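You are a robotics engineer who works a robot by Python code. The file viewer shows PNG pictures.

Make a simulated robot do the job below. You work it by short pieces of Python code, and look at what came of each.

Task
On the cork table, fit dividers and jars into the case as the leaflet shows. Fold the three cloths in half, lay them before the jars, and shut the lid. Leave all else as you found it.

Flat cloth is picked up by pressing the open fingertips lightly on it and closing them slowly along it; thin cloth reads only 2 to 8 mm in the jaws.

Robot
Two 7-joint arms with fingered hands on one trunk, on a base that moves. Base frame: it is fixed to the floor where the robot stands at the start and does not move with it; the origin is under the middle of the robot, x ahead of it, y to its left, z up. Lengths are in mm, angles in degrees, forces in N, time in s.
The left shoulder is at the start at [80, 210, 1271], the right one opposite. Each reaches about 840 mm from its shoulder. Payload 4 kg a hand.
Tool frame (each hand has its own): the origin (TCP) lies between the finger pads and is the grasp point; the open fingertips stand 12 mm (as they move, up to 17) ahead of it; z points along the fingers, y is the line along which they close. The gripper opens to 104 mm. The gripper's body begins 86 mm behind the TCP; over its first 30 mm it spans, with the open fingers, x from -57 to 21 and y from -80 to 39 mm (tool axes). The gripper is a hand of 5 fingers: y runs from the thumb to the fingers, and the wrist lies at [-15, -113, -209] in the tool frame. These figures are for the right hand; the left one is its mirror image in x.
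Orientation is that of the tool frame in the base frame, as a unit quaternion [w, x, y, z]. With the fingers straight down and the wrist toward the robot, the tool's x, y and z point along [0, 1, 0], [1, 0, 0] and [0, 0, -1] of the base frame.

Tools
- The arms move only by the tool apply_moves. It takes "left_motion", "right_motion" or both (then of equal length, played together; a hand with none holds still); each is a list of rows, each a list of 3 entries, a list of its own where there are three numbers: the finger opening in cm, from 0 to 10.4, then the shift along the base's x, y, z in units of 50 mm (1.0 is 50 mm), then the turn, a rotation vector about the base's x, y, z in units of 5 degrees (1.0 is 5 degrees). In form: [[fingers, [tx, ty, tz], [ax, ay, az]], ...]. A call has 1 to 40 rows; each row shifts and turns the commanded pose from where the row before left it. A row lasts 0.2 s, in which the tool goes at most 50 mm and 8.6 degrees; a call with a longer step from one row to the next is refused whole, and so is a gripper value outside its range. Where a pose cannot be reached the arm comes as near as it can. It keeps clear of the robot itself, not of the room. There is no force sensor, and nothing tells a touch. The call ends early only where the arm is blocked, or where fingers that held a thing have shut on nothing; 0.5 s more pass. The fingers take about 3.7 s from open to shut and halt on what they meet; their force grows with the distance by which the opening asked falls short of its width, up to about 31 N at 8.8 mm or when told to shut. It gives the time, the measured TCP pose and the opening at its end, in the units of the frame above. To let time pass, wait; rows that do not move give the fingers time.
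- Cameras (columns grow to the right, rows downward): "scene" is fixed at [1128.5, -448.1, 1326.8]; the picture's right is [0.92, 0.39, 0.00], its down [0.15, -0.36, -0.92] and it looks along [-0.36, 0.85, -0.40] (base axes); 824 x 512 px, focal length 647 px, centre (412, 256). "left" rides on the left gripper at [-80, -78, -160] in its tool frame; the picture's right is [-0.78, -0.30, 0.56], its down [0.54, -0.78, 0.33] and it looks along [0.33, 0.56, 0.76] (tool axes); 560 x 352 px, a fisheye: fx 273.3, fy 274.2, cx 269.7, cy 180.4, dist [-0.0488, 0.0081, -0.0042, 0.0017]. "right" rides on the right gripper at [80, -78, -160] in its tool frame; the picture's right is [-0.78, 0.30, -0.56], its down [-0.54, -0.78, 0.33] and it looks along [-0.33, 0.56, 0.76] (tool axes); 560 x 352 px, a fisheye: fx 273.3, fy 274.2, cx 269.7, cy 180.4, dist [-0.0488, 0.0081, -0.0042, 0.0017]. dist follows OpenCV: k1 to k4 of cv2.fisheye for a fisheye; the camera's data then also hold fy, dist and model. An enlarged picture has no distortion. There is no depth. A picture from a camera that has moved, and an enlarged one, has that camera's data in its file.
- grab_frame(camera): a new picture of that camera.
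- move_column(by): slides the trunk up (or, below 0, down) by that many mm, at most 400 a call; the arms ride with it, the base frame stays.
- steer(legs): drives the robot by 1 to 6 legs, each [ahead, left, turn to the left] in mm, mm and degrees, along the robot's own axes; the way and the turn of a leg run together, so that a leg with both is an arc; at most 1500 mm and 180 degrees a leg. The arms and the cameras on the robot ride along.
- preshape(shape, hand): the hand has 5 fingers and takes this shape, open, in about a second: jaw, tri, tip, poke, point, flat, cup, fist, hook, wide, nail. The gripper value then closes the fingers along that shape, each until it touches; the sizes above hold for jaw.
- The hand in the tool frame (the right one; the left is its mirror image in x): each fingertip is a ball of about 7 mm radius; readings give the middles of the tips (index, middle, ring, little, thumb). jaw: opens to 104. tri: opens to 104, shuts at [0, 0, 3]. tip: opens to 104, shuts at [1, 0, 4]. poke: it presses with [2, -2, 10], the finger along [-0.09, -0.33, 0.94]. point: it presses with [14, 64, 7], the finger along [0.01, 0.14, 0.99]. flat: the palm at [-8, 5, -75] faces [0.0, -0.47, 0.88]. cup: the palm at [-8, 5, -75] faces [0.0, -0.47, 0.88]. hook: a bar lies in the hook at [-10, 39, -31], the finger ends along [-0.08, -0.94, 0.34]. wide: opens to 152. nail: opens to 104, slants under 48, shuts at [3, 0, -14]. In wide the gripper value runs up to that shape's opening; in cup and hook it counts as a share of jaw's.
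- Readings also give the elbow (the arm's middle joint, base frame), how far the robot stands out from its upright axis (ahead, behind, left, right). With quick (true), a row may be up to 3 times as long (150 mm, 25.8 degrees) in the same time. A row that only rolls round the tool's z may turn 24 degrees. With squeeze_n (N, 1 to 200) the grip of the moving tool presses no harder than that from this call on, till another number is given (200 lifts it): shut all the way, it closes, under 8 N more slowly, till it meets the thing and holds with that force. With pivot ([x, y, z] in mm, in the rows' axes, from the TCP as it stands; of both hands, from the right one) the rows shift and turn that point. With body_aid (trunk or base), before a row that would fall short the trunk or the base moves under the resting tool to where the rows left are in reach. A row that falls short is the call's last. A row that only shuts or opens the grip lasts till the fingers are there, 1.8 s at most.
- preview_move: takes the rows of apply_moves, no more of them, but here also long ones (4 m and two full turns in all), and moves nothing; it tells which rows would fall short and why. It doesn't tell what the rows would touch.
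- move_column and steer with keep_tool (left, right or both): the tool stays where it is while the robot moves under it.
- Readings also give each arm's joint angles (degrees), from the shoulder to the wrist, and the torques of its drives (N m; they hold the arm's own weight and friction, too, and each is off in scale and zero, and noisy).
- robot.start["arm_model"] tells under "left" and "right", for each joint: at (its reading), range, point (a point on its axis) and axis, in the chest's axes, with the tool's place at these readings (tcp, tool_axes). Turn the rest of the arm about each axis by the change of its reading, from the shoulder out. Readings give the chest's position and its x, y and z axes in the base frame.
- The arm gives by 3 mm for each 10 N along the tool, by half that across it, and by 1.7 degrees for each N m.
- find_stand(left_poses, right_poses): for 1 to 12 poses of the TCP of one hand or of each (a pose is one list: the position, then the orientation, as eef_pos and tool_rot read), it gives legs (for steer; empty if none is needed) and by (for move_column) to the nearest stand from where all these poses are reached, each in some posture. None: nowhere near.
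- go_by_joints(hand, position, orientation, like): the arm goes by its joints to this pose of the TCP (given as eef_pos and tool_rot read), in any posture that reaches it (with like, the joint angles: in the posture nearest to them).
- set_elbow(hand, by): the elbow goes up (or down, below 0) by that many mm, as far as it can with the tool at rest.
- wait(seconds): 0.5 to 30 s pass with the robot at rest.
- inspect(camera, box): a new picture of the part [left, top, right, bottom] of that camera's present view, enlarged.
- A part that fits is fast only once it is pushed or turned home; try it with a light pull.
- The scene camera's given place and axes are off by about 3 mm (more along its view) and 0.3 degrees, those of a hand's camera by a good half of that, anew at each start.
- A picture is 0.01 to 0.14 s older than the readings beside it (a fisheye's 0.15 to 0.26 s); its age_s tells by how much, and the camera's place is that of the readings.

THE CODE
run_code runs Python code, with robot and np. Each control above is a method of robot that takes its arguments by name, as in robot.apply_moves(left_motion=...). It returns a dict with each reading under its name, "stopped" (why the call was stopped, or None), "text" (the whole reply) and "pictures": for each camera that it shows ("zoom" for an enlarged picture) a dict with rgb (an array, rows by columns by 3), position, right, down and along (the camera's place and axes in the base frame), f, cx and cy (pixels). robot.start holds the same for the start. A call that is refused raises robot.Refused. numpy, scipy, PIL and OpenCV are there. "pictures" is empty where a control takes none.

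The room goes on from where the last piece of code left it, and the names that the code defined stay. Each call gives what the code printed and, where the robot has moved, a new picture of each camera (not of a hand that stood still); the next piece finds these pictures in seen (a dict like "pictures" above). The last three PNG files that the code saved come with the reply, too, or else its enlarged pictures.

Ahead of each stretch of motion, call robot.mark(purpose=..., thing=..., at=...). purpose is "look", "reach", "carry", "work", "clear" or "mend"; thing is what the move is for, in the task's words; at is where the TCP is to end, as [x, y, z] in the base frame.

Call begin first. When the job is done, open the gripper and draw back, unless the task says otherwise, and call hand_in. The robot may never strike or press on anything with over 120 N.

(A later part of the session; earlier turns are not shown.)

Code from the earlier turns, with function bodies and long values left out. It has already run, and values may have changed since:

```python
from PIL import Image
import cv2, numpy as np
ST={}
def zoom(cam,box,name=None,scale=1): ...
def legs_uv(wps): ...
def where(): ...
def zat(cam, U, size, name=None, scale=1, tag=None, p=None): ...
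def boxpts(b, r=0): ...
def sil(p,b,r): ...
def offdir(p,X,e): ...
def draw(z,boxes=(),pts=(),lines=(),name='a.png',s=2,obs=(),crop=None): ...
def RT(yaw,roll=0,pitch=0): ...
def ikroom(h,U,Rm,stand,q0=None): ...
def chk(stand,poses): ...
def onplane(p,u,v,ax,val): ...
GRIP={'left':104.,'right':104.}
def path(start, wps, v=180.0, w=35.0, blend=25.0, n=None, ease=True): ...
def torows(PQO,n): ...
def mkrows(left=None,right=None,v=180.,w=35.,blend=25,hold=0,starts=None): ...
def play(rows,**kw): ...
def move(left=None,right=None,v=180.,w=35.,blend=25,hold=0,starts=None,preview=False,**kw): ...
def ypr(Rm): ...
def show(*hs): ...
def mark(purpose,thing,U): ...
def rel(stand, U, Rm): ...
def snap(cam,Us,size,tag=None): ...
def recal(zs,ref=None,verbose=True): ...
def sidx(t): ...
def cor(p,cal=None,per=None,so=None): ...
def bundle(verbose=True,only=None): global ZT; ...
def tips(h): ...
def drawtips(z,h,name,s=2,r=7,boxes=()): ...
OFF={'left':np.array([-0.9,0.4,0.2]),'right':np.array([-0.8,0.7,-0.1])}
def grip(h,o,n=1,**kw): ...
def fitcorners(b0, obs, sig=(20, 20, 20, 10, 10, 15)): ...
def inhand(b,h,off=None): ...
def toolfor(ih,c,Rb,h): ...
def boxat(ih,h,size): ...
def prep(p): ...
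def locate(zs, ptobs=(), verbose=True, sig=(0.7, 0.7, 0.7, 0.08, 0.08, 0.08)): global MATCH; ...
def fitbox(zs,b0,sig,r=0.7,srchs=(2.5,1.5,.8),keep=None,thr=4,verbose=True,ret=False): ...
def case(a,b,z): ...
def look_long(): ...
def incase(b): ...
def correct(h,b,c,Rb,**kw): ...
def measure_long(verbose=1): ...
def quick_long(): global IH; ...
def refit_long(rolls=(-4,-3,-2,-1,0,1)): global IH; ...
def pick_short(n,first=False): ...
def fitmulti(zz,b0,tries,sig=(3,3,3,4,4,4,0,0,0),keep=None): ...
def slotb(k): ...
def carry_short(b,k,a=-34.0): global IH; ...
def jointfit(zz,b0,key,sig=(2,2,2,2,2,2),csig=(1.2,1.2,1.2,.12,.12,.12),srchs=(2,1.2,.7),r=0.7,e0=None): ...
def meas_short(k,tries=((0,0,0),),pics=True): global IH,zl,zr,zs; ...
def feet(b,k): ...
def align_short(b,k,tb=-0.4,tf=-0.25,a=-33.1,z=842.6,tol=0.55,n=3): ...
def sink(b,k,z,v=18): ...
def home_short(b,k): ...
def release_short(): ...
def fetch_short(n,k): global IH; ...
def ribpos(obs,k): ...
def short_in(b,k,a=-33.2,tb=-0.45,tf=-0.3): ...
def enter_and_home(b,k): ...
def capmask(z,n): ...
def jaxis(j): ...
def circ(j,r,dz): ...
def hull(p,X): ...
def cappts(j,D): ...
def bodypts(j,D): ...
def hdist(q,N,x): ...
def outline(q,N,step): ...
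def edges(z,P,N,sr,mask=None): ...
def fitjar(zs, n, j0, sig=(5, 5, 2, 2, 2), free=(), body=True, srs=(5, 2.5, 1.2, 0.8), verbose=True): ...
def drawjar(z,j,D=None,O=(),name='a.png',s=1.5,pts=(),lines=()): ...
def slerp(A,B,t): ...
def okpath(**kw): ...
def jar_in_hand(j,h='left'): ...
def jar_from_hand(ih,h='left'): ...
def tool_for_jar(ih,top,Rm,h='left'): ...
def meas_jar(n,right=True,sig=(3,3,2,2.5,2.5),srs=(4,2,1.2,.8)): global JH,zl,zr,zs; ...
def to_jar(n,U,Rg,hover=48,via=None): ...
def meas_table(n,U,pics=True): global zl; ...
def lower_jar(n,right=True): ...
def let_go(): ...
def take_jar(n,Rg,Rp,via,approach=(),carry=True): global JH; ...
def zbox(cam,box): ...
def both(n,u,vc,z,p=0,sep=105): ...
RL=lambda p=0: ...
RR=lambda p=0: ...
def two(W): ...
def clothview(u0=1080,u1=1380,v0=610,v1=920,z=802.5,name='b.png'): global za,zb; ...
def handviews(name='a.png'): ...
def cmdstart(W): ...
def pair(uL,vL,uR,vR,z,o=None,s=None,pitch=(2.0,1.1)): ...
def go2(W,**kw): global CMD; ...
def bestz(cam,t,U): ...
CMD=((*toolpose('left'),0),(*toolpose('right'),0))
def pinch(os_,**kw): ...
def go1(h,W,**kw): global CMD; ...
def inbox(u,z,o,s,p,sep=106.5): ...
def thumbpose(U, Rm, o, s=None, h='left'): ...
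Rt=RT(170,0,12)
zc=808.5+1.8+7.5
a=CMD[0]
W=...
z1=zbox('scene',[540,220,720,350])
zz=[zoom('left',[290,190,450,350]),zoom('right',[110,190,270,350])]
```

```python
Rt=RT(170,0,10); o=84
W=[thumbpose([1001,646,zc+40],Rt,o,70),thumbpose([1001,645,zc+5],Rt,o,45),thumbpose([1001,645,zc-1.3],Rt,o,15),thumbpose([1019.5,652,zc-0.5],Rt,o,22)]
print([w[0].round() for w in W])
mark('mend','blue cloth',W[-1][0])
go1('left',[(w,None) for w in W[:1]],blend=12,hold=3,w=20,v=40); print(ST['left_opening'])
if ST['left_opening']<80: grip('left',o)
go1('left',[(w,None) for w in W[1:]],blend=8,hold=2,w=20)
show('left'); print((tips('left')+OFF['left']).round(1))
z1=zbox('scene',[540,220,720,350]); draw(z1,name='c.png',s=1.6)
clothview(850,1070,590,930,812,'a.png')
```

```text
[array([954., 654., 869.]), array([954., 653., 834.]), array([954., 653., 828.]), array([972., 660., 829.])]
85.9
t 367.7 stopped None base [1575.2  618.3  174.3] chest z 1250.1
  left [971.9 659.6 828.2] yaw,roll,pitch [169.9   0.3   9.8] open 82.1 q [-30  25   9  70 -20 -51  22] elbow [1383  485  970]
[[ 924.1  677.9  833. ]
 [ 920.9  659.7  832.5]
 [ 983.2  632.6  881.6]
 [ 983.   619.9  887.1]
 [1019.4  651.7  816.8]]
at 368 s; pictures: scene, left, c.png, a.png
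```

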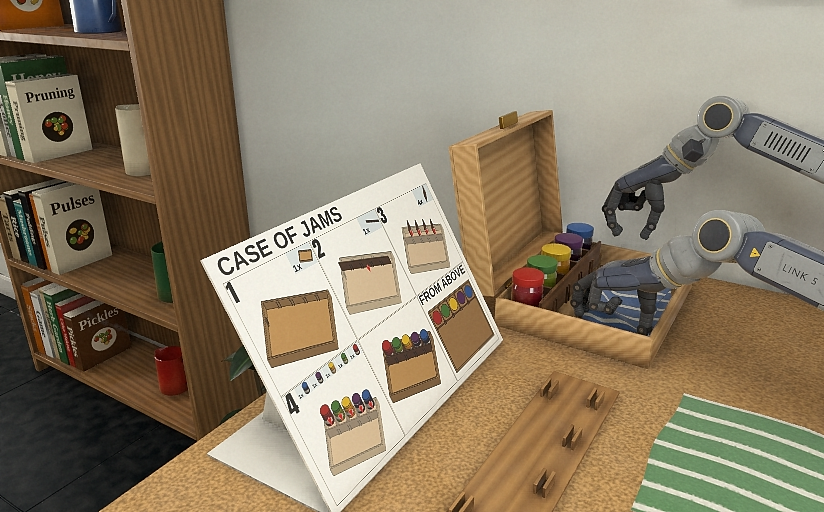

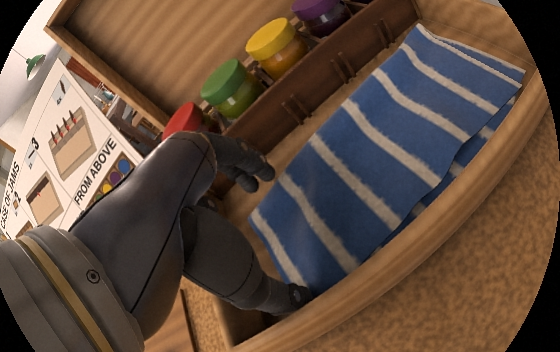

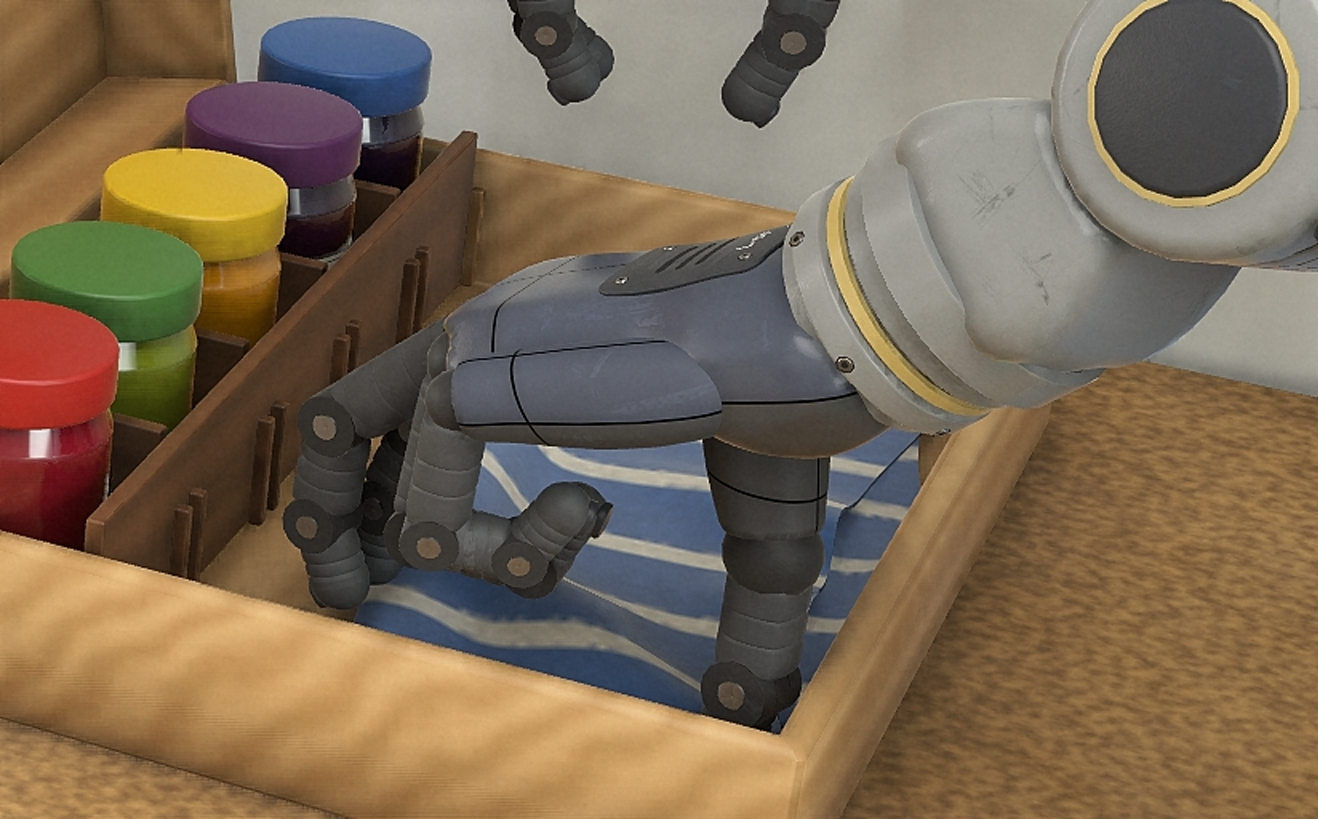

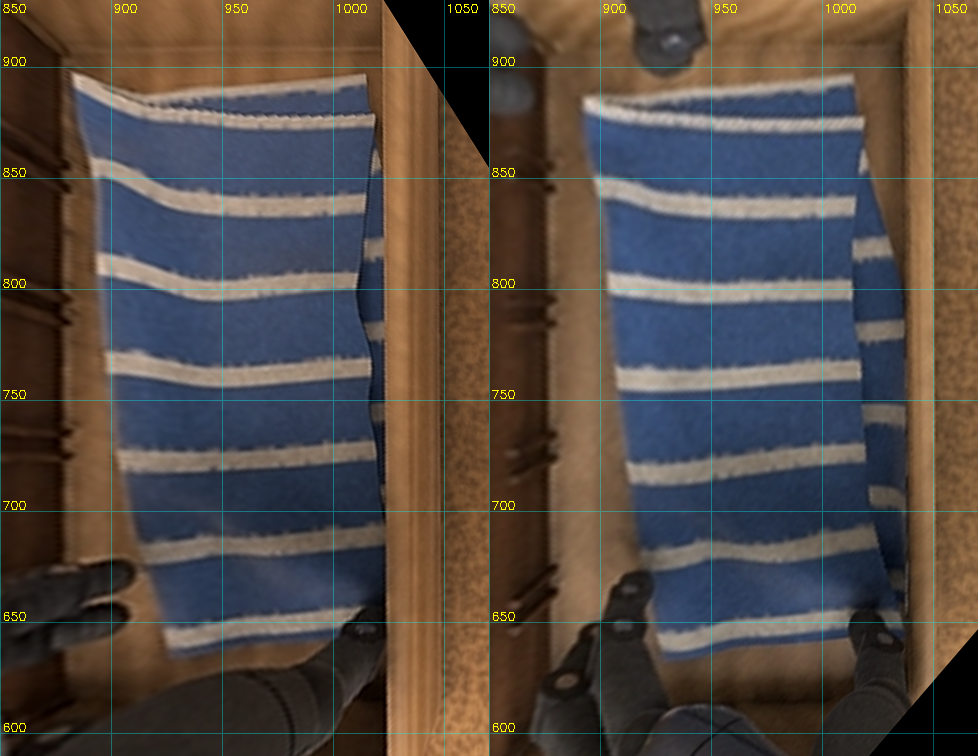

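```python
mark('clear','blue cloth',[975,655,905])
a=CMD[0]
go1('left',[((a[0]+[0,0,10],a[1],84,12),None),((a[0]+[-1,0,45],a[1],84,60),None),(inbox(965,905,60,70,0)[0],None)],blend=12,hold=3,w=25)
show('left'); show('right')
z1=zbox('scene',[540,220,720,350]); draw(z1,name='c.png',s=1.6)
clothview(850,1070,590,930,812,'a.png')
zz=[zat('left',[1020,660,815],110),zat('right',[1020,660,815],110)]; Image.fromarray(np.hstack([z['rgb'] for z in zz])).save('b.png')
```

```text
t 370.4 stopped None base [1575.2  618.3  174.3] chest z 1250.7
  left [967.  654.4 904.4] yaw,roll,pitch [174.   -3.9   0.1] open 59.0 q [-29  36  13  74 -15 -72  16] elbow [1339  515  997]
t 370.4 stopped None base [1575.2  618.3  174.3] chest z 1250.7
  right [936.7 868.6 905. ] yaw,roll,pitch [183.8   1.9  -0. ] open 31.5 q [ -2  41   7  66   6 -71 -13] elbow [1329  847 1011]
at 370 s; pictures: scene, left, c.png, a.png, b.png
```

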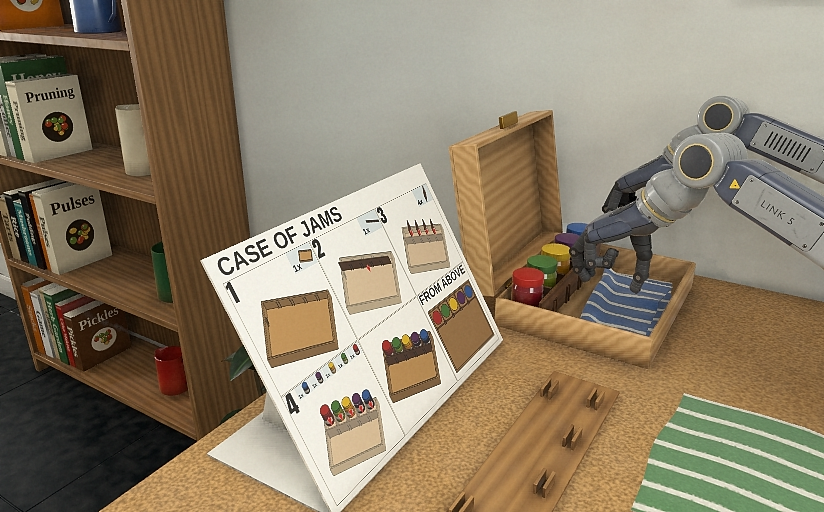

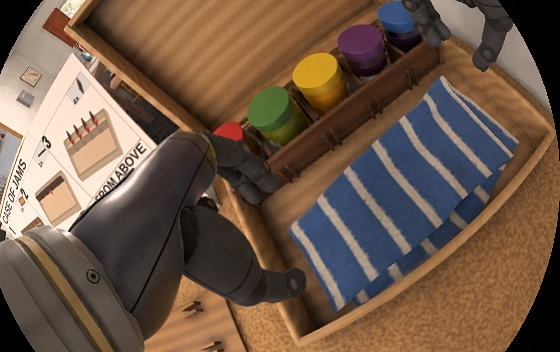

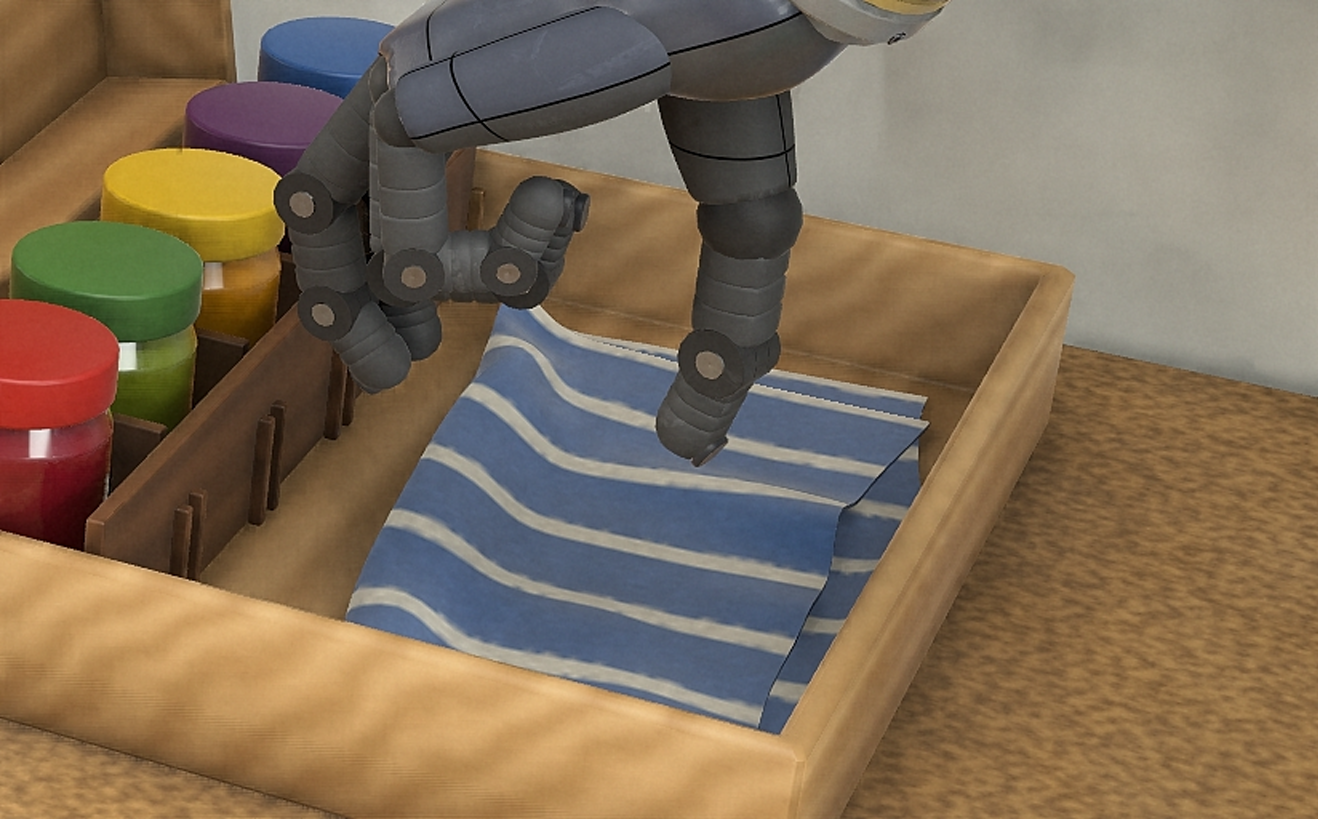

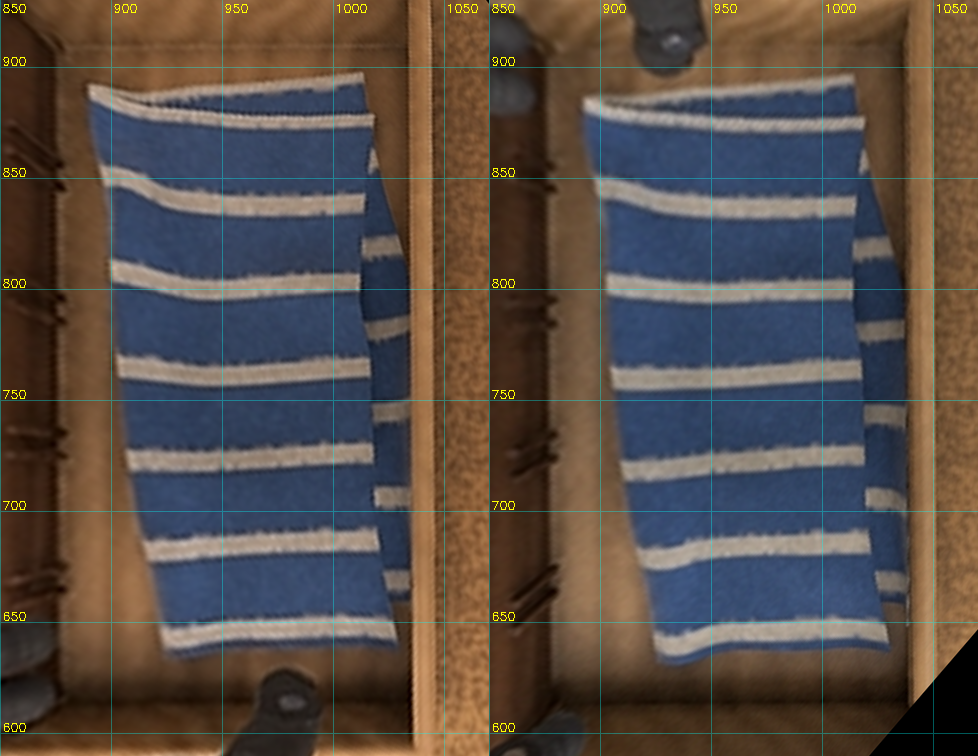

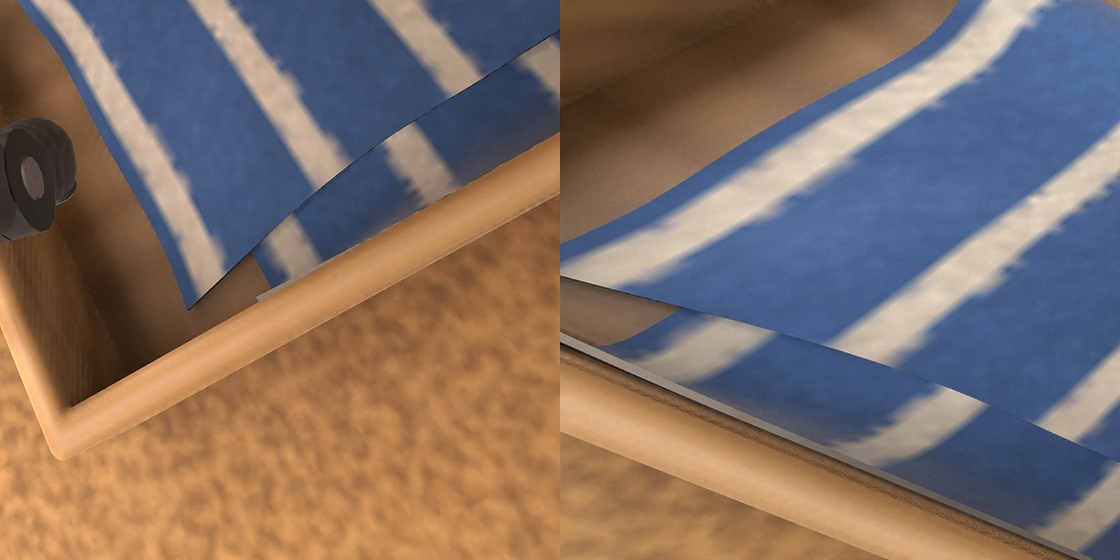

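```python
PT=(1.35,0.5)
PG=(1223.5,344,1228,554)
W=[pair(1080,600,1070,812,912,42,190,PT),pair(1205,375,1208,585,875,42,190,PT),pair(*PG,838,42,90,PT)]
rows=mkrows(**two(W),starts=cmdstart(CMD),blend=25,hold=2)[0]; r=robot.preview_move(**rows); print(len(rows['left_motion']),r['text'][:200])
if 'every row' in r['text']:
    mark('reach','green cloth',[1224,344,812]); go2(W,blend=25,hold=2)
    show('left'); show('right'); clothview(1070,1390,290,610,802.5,'a.png')
```

```text
18 every row is in reach
left fingertips at the last pose, as now bent (base frame): [[1232.0, 144.0, 835.0], [1228.0, 127.0, 834.0], [1266.0, 96.0, 892.0], [1264.0, 84.0, 897.0], [1300.0, 116.0, 834.0]]
t 374.7 stopped None base [1575.2  618.3  174.3] chest z 1250.3
  left [1224.5  343.4  837.7] yaw,roll,pitch [174.3  -3.9   1.1] open 42.8 q [-12 -29  40 119  38 -62 -25] elbow [1625  382  996]
t 374.7 stopped None base [1575.2  618.3  174.3] chest z 1250.3
  right [1229.5  554.   838. ] yaw,roll,pitch [183.7   2.    0.5] open 40.9 q [-43   8 -22  98 -27 -81  55] elbow [1489  831  951]
at 375 s; pictures: scene, right, left, a.png
```

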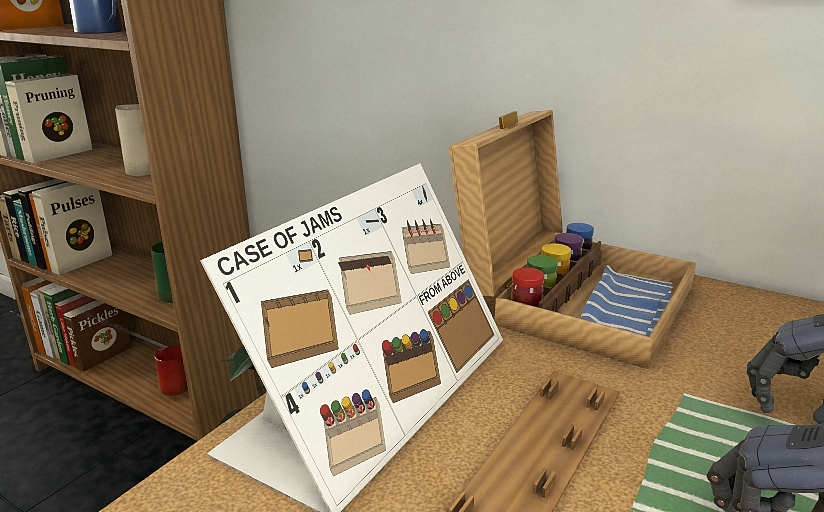

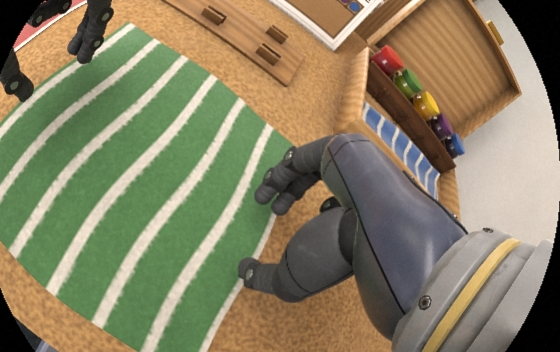

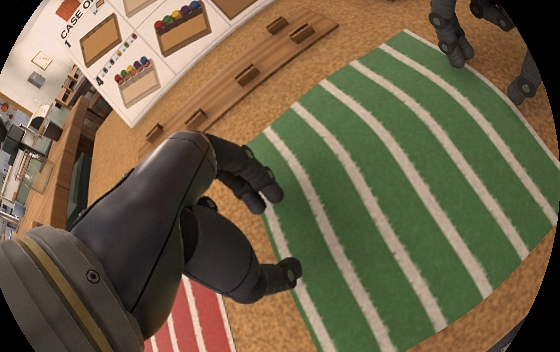

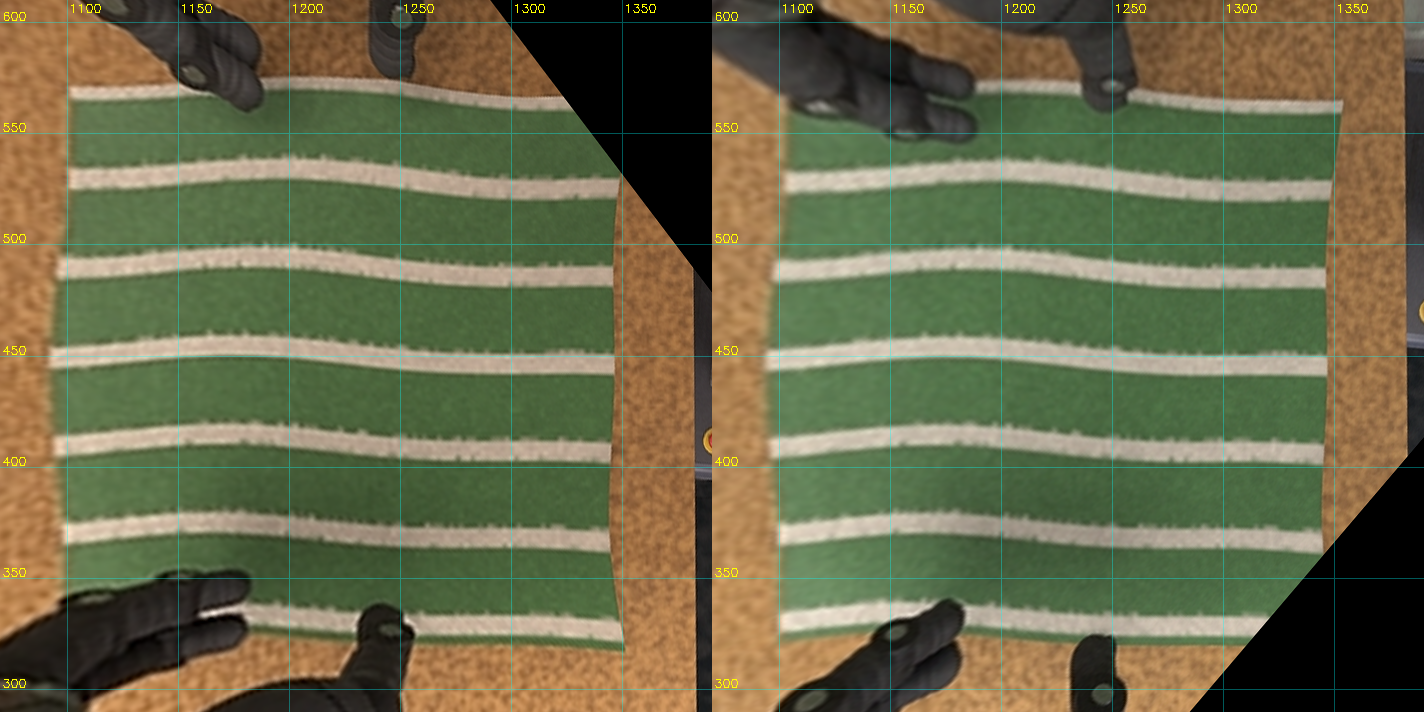

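```python
import inspect
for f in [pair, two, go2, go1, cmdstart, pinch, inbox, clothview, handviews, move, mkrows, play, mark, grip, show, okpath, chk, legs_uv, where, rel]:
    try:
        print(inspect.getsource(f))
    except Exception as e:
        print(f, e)
print(CMD, PG, PT, GRIP)
clothview(1060,1400,280,620,802,'cg')
```

```text
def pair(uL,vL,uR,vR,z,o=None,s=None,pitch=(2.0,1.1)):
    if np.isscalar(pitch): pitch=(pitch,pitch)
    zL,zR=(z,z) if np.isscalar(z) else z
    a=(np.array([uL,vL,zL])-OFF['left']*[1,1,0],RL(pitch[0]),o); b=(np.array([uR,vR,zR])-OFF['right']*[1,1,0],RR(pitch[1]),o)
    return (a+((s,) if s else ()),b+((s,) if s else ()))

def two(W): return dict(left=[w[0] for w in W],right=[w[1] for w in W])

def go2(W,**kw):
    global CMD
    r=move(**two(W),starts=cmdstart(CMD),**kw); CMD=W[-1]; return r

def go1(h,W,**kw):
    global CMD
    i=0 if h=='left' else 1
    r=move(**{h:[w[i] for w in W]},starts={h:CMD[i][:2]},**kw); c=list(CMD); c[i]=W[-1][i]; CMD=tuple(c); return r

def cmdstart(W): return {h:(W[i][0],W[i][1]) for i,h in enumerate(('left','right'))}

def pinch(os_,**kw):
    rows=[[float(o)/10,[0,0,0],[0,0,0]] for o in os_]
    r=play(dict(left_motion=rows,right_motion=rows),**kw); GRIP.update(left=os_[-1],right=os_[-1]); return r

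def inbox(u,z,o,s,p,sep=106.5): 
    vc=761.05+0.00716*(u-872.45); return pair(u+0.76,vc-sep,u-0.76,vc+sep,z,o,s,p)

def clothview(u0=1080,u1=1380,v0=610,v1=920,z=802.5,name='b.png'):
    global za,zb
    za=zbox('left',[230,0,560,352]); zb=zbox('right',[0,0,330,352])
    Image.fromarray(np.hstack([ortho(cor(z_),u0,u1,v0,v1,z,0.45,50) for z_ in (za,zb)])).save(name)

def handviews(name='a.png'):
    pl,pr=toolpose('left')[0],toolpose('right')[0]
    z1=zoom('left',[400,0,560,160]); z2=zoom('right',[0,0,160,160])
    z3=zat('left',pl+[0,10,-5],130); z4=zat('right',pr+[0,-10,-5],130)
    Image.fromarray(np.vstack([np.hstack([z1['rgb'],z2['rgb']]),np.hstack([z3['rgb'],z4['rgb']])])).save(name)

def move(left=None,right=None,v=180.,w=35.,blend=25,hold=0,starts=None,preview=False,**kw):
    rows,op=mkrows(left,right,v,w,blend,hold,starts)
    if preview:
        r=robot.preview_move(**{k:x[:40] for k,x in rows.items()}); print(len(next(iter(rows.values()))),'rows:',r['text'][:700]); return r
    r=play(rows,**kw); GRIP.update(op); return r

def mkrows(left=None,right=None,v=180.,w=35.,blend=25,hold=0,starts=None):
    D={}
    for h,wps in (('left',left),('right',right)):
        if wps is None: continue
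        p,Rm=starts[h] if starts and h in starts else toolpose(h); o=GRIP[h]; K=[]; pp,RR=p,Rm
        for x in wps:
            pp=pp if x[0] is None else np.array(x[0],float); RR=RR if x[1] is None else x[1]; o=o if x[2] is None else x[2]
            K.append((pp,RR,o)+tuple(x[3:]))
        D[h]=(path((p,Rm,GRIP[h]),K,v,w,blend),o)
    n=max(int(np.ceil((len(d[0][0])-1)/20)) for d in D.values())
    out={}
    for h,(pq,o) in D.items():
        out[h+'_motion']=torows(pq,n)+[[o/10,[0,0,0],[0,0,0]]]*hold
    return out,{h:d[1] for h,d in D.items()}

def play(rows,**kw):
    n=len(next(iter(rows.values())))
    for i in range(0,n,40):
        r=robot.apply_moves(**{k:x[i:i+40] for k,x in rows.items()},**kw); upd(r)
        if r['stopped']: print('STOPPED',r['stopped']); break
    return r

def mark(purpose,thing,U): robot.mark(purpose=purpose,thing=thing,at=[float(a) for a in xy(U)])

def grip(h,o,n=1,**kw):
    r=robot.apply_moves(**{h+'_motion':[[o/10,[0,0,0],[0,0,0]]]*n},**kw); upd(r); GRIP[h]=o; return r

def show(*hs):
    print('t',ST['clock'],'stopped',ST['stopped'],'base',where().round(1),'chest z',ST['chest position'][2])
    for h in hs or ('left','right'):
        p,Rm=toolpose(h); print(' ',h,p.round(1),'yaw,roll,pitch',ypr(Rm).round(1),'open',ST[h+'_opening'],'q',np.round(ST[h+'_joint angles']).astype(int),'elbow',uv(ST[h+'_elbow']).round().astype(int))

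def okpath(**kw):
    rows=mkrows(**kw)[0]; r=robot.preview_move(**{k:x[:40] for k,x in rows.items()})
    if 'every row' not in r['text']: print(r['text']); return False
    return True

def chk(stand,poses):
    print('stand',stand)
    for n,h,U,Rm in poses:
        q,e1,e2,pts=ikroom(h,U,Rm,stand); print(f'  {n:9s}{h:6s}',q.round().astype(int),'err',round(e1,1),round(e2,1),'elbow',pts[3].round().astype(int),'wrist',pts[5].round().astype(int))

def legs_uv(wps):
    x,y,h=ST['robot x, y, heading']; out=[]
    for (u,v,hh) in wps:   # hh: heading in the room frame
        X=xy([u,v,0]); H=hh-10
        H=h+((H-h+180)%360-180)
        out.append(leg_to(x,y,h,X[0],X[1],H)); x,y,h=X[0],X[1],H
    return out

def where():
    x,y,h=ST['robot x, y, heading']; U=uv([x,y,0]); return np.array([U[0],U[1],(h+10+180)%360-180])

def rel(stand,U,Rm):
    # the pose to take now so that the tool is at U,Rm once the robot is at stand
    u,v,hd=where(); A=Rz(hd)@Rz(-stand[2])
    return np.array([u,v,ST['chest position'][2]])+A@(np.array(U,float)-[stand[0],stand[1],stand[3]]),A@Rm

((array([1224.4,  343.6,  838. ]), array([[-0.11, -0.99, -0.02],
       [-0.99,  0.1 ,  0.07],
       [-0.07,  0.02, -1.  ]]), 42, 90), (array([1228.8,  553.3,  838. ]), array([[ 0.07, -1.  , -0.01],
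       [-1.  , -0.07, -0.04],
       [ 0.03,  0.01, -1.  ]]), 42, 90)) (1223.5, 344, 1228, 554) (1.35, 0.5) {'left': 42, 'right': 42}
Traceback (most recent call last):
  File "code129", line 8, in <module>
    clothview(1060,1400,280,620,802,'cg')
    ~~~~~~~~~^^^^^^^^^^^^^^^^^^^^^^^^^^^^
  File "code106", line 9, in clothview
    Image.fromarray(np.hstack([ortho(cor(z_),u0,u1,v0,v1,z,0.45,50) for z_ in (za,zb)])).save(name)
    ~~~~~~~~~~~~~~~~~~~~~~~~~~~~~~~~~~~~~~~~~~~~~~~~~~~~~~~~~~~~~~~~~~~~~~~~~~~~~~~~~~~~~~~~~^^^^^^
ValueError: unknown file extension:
at 375 s; pictures: 979_zoom.png, 980_zoom.png
```

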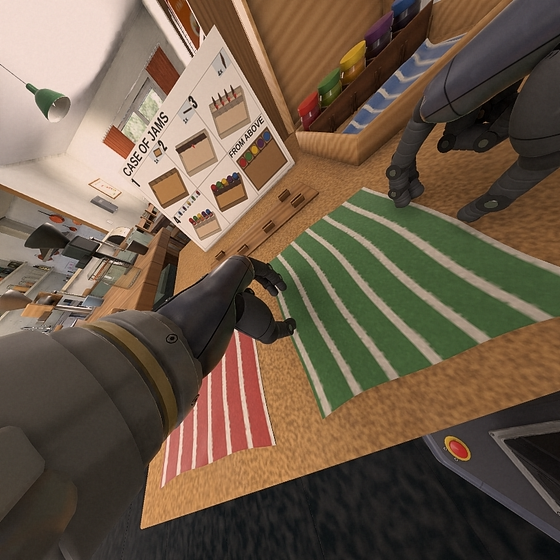

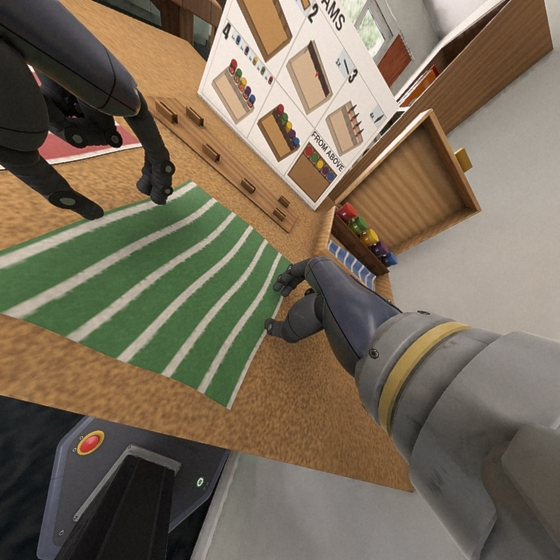

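```python
mark('reach','green cloth',[1228,554,812])
r=go2([pair(*PG,818,42,40,PT),pair(*PG,809.2,42,18,PT)],blend=8,hold=2)
show()
for h in ('left','right'): print(h, np.round(tips(h),1))
handviews('a.png'); clothview(1060,1400,280,620,802,'b.png')
```

```text
t 376.8 stopped None base [1575.2  618.3  174.3] chest z 1250.4
  left [1224.7  343.9  813.4] yaw,roll,pitch [174.3  -3.8   1. ] open 42.4 q [-12 -30  38 115  37 -57 -27] elbow [1627  381  998]
  right [1230.   554.2  813.2] yaw,roll,pitch [183.8   2.1   0.7] open 43.0 q [-43   6 -22  94 -28 -76  57] elbow [1495  835  950]
left [[1198.6  355.3  810.4]
 [1195.9  337.7  809.4]
 [1230.4  314.6  866.5]
 [1230.3  302.9  873.1]
 [1253.8  341.5  810.1]]
right [[1202.8  542.8  810.2]
 [1201.6  561.3  808.3]
 [1236.1  581.7  867.3]
 [1236.4  593.6  873.4]
 [1258.8  555.5  810.1]]
at 377 s; pictures: scene, right, left, a.png, b.png
```

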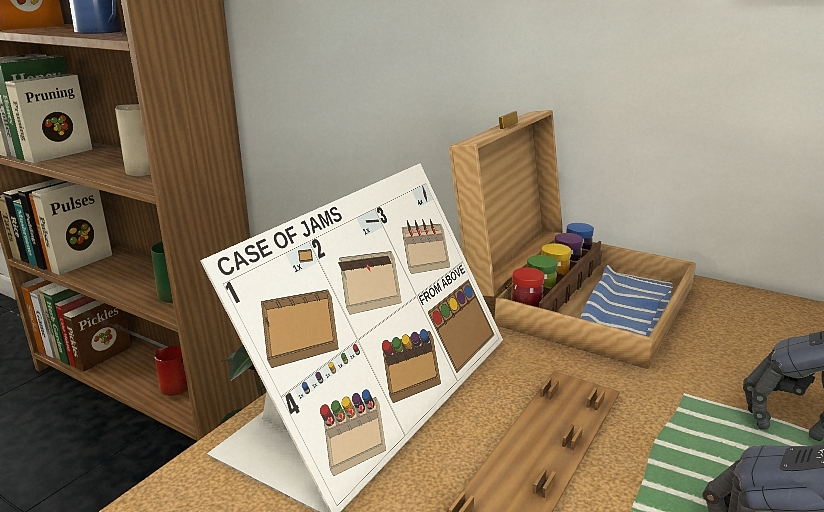

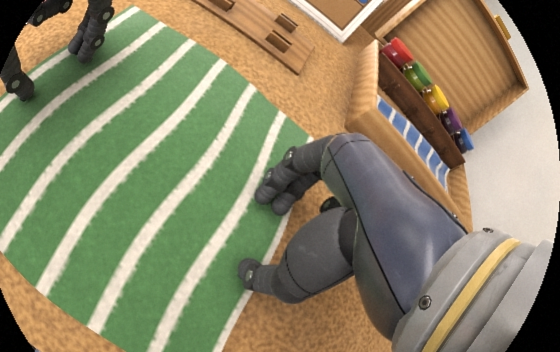

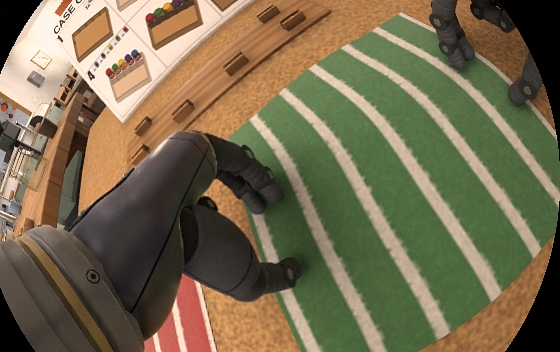

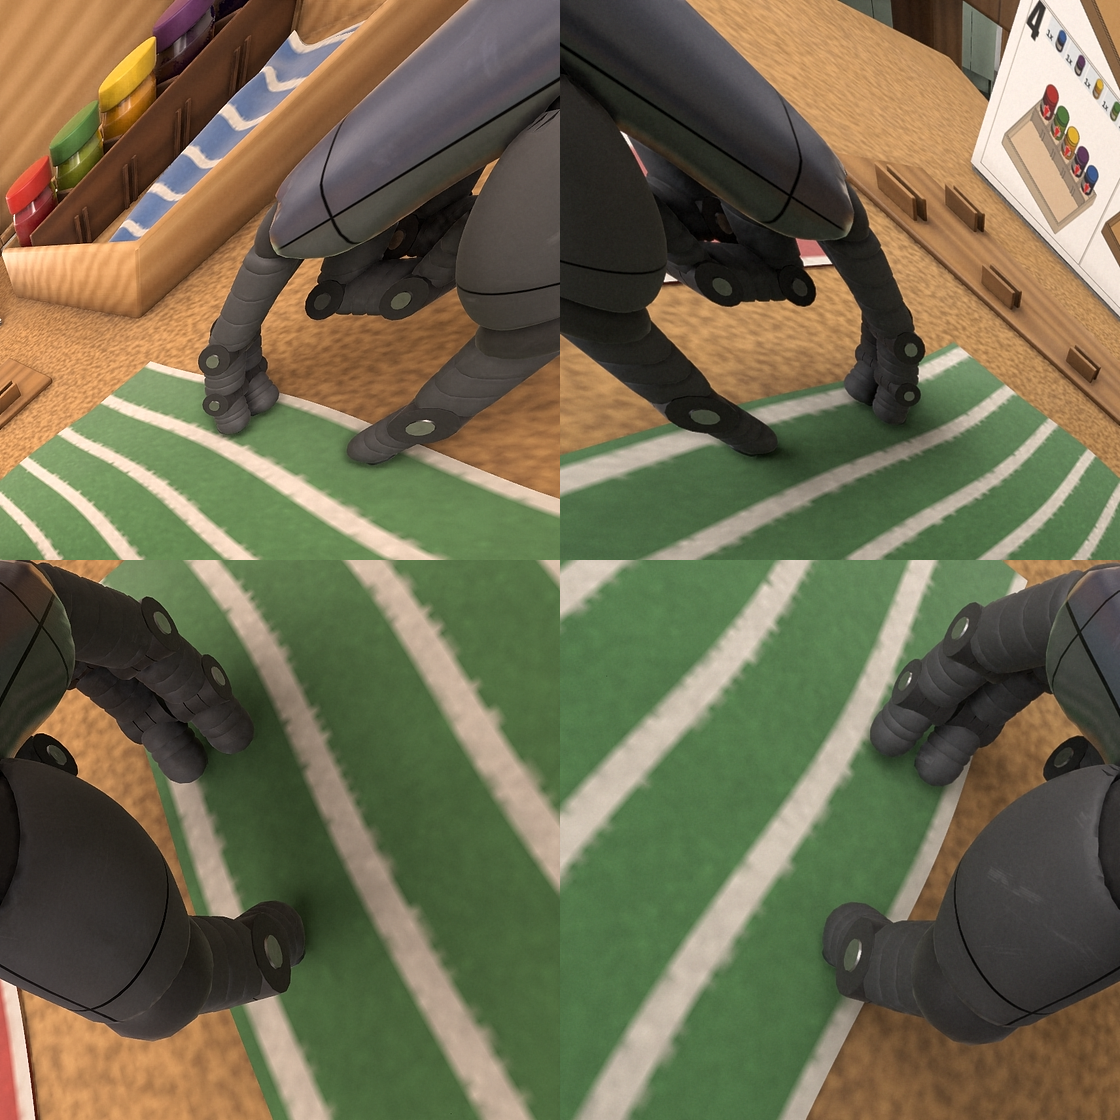

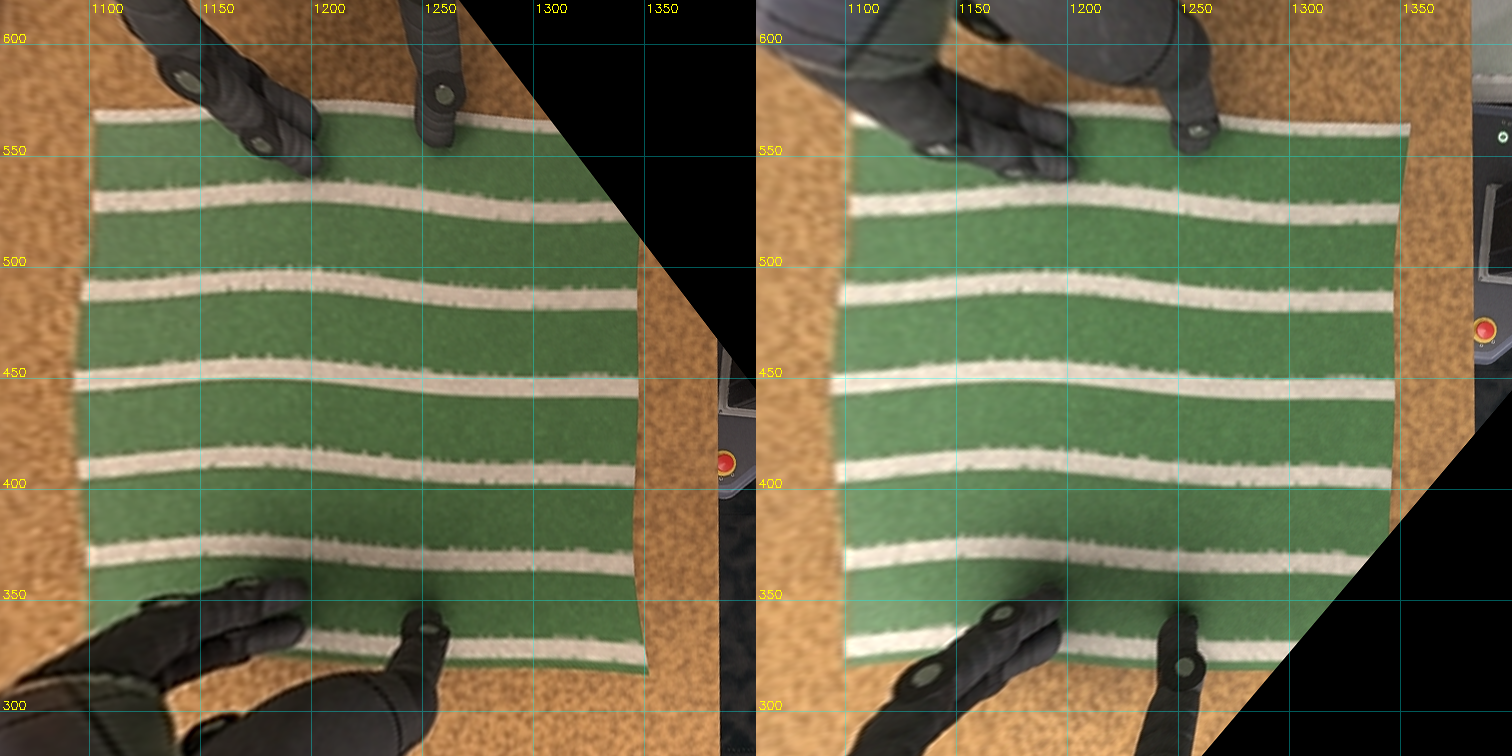

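```python
mark('work','green cloth',[1228,554,812])
r=pinch([38,34,30],squeeze_n=12)
show()
for h in ('left','right'): print(h, np.round(tips(h),1)[[0,1,4]])
handviews('a.png'); clothview(1060,1400,280,620,802,'b.png')
```

```text
t 378.2 stopped None base [1575.1  618.3  174.3] chest z 1250.5
  left [1223.5  344.   812.1] yaw,roll,pitch [174.2  -3.8   1.4] open 25.8 q [-12 -30  38 114  38 -56 -27] elbow [1628  382  999]
  right [1228.6  554.2  813. ] yaw,roll,pitch [183.7   2.2   0.9] open 28.6 q [-43   6 -22  94 -28 -76  57] elbow [1495  835  950]
left [[1203.3  355.4  809.1]
 [1204.4  336.8  809.2]
 [1238.8  343.   810.6]]
right [[1205.1  543.3  808.7]
 [1206.7  560.9  809.3]
 [1248.   555.7  810.3]]
at 379 s; pictures: scene, right, left, a.png, b.png
```

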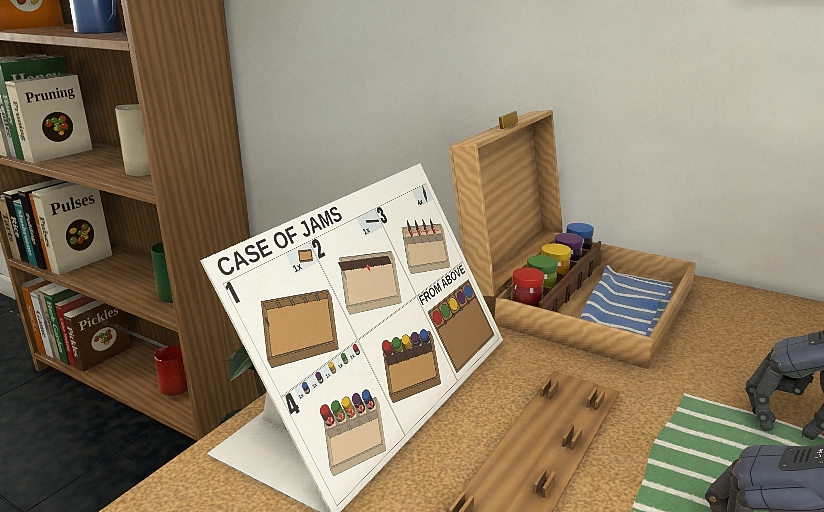

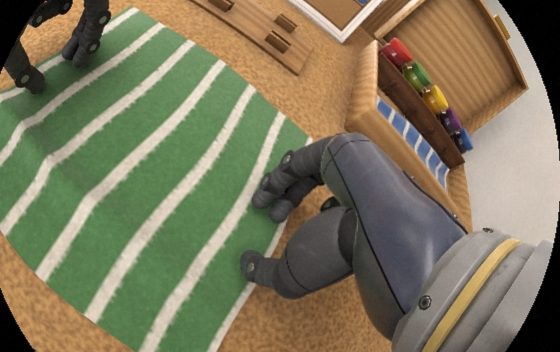

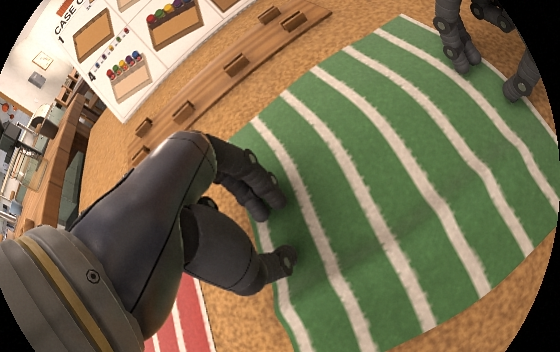

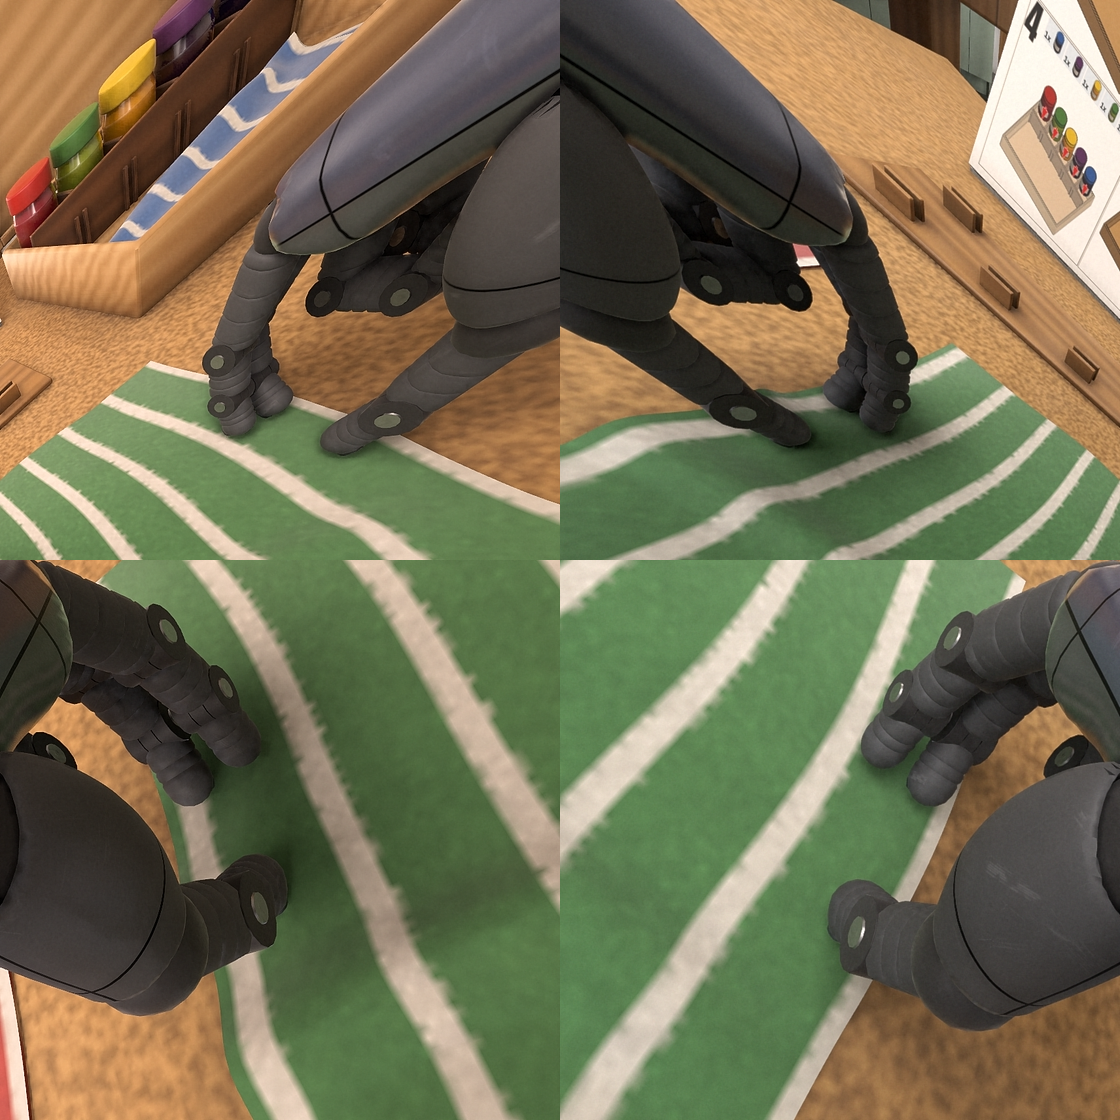

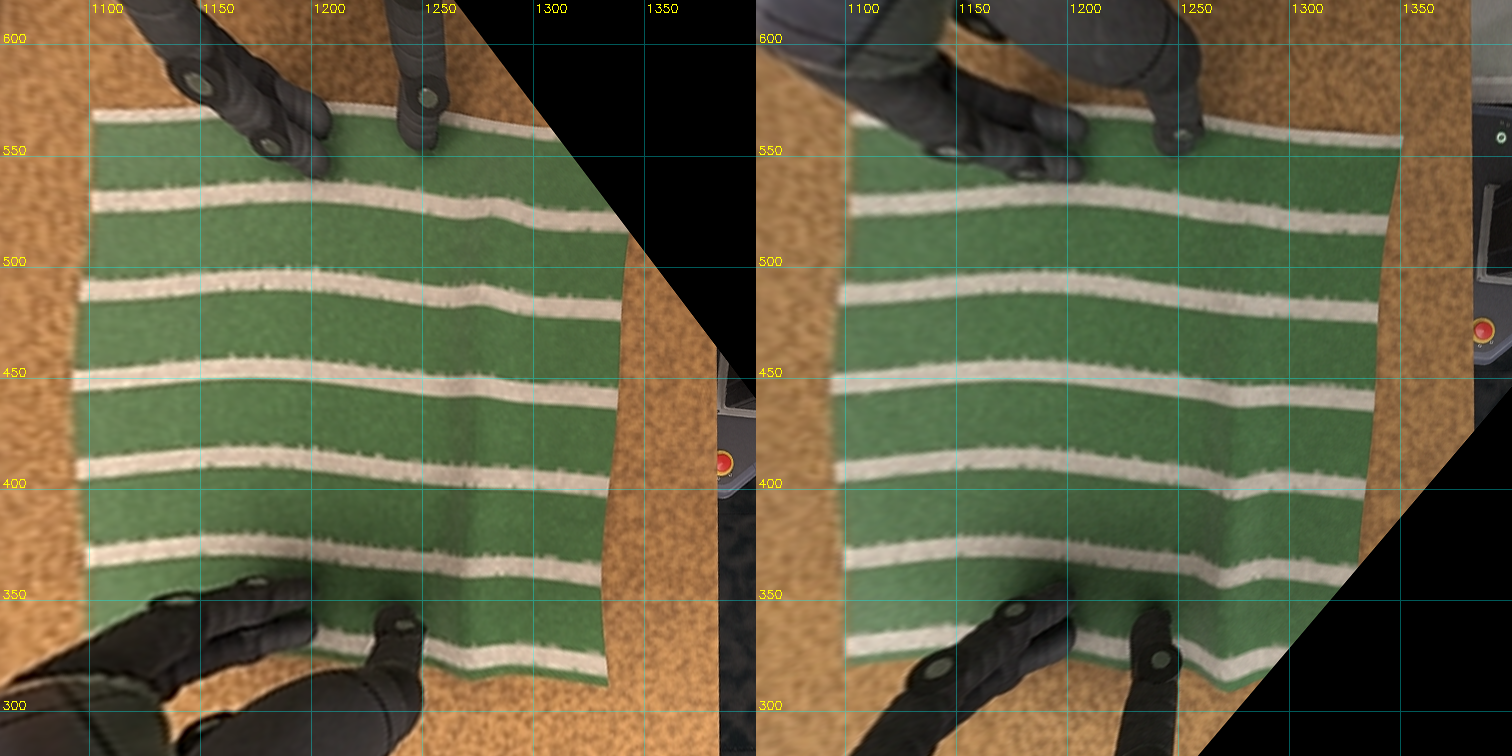

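```python
z1=zat('right',[1240,340,805],130); z2=zat('left',[1235,335,805],110); z3=zat('left',[1240,560,805],130); z4=zat('right',[1235,560,805],110)
Image.fromarray(np.vstack([np.hstack([z1['rgb'],z2['rgb']]),np.hstack([z3['rgb'],z4['rgb']])])).save('a.png')
print({k:ST[k] for k in ST if 'torque' in k})
print(OFF)
```

```text
{'left_joint torques': [0.23, -1.89, 0.72, 4.7, -0.24, -0.29, 0.0], 'right_joint torques': [-0.14, 3.18, 0.15, 2.68, 0.18, -0.49, -0.29]}
{'left': array([-0.9,  0.4,  0.2]), 'right': array([-0.8,  0.7, -0.1])}
at 379 s; pictures: a.png
```

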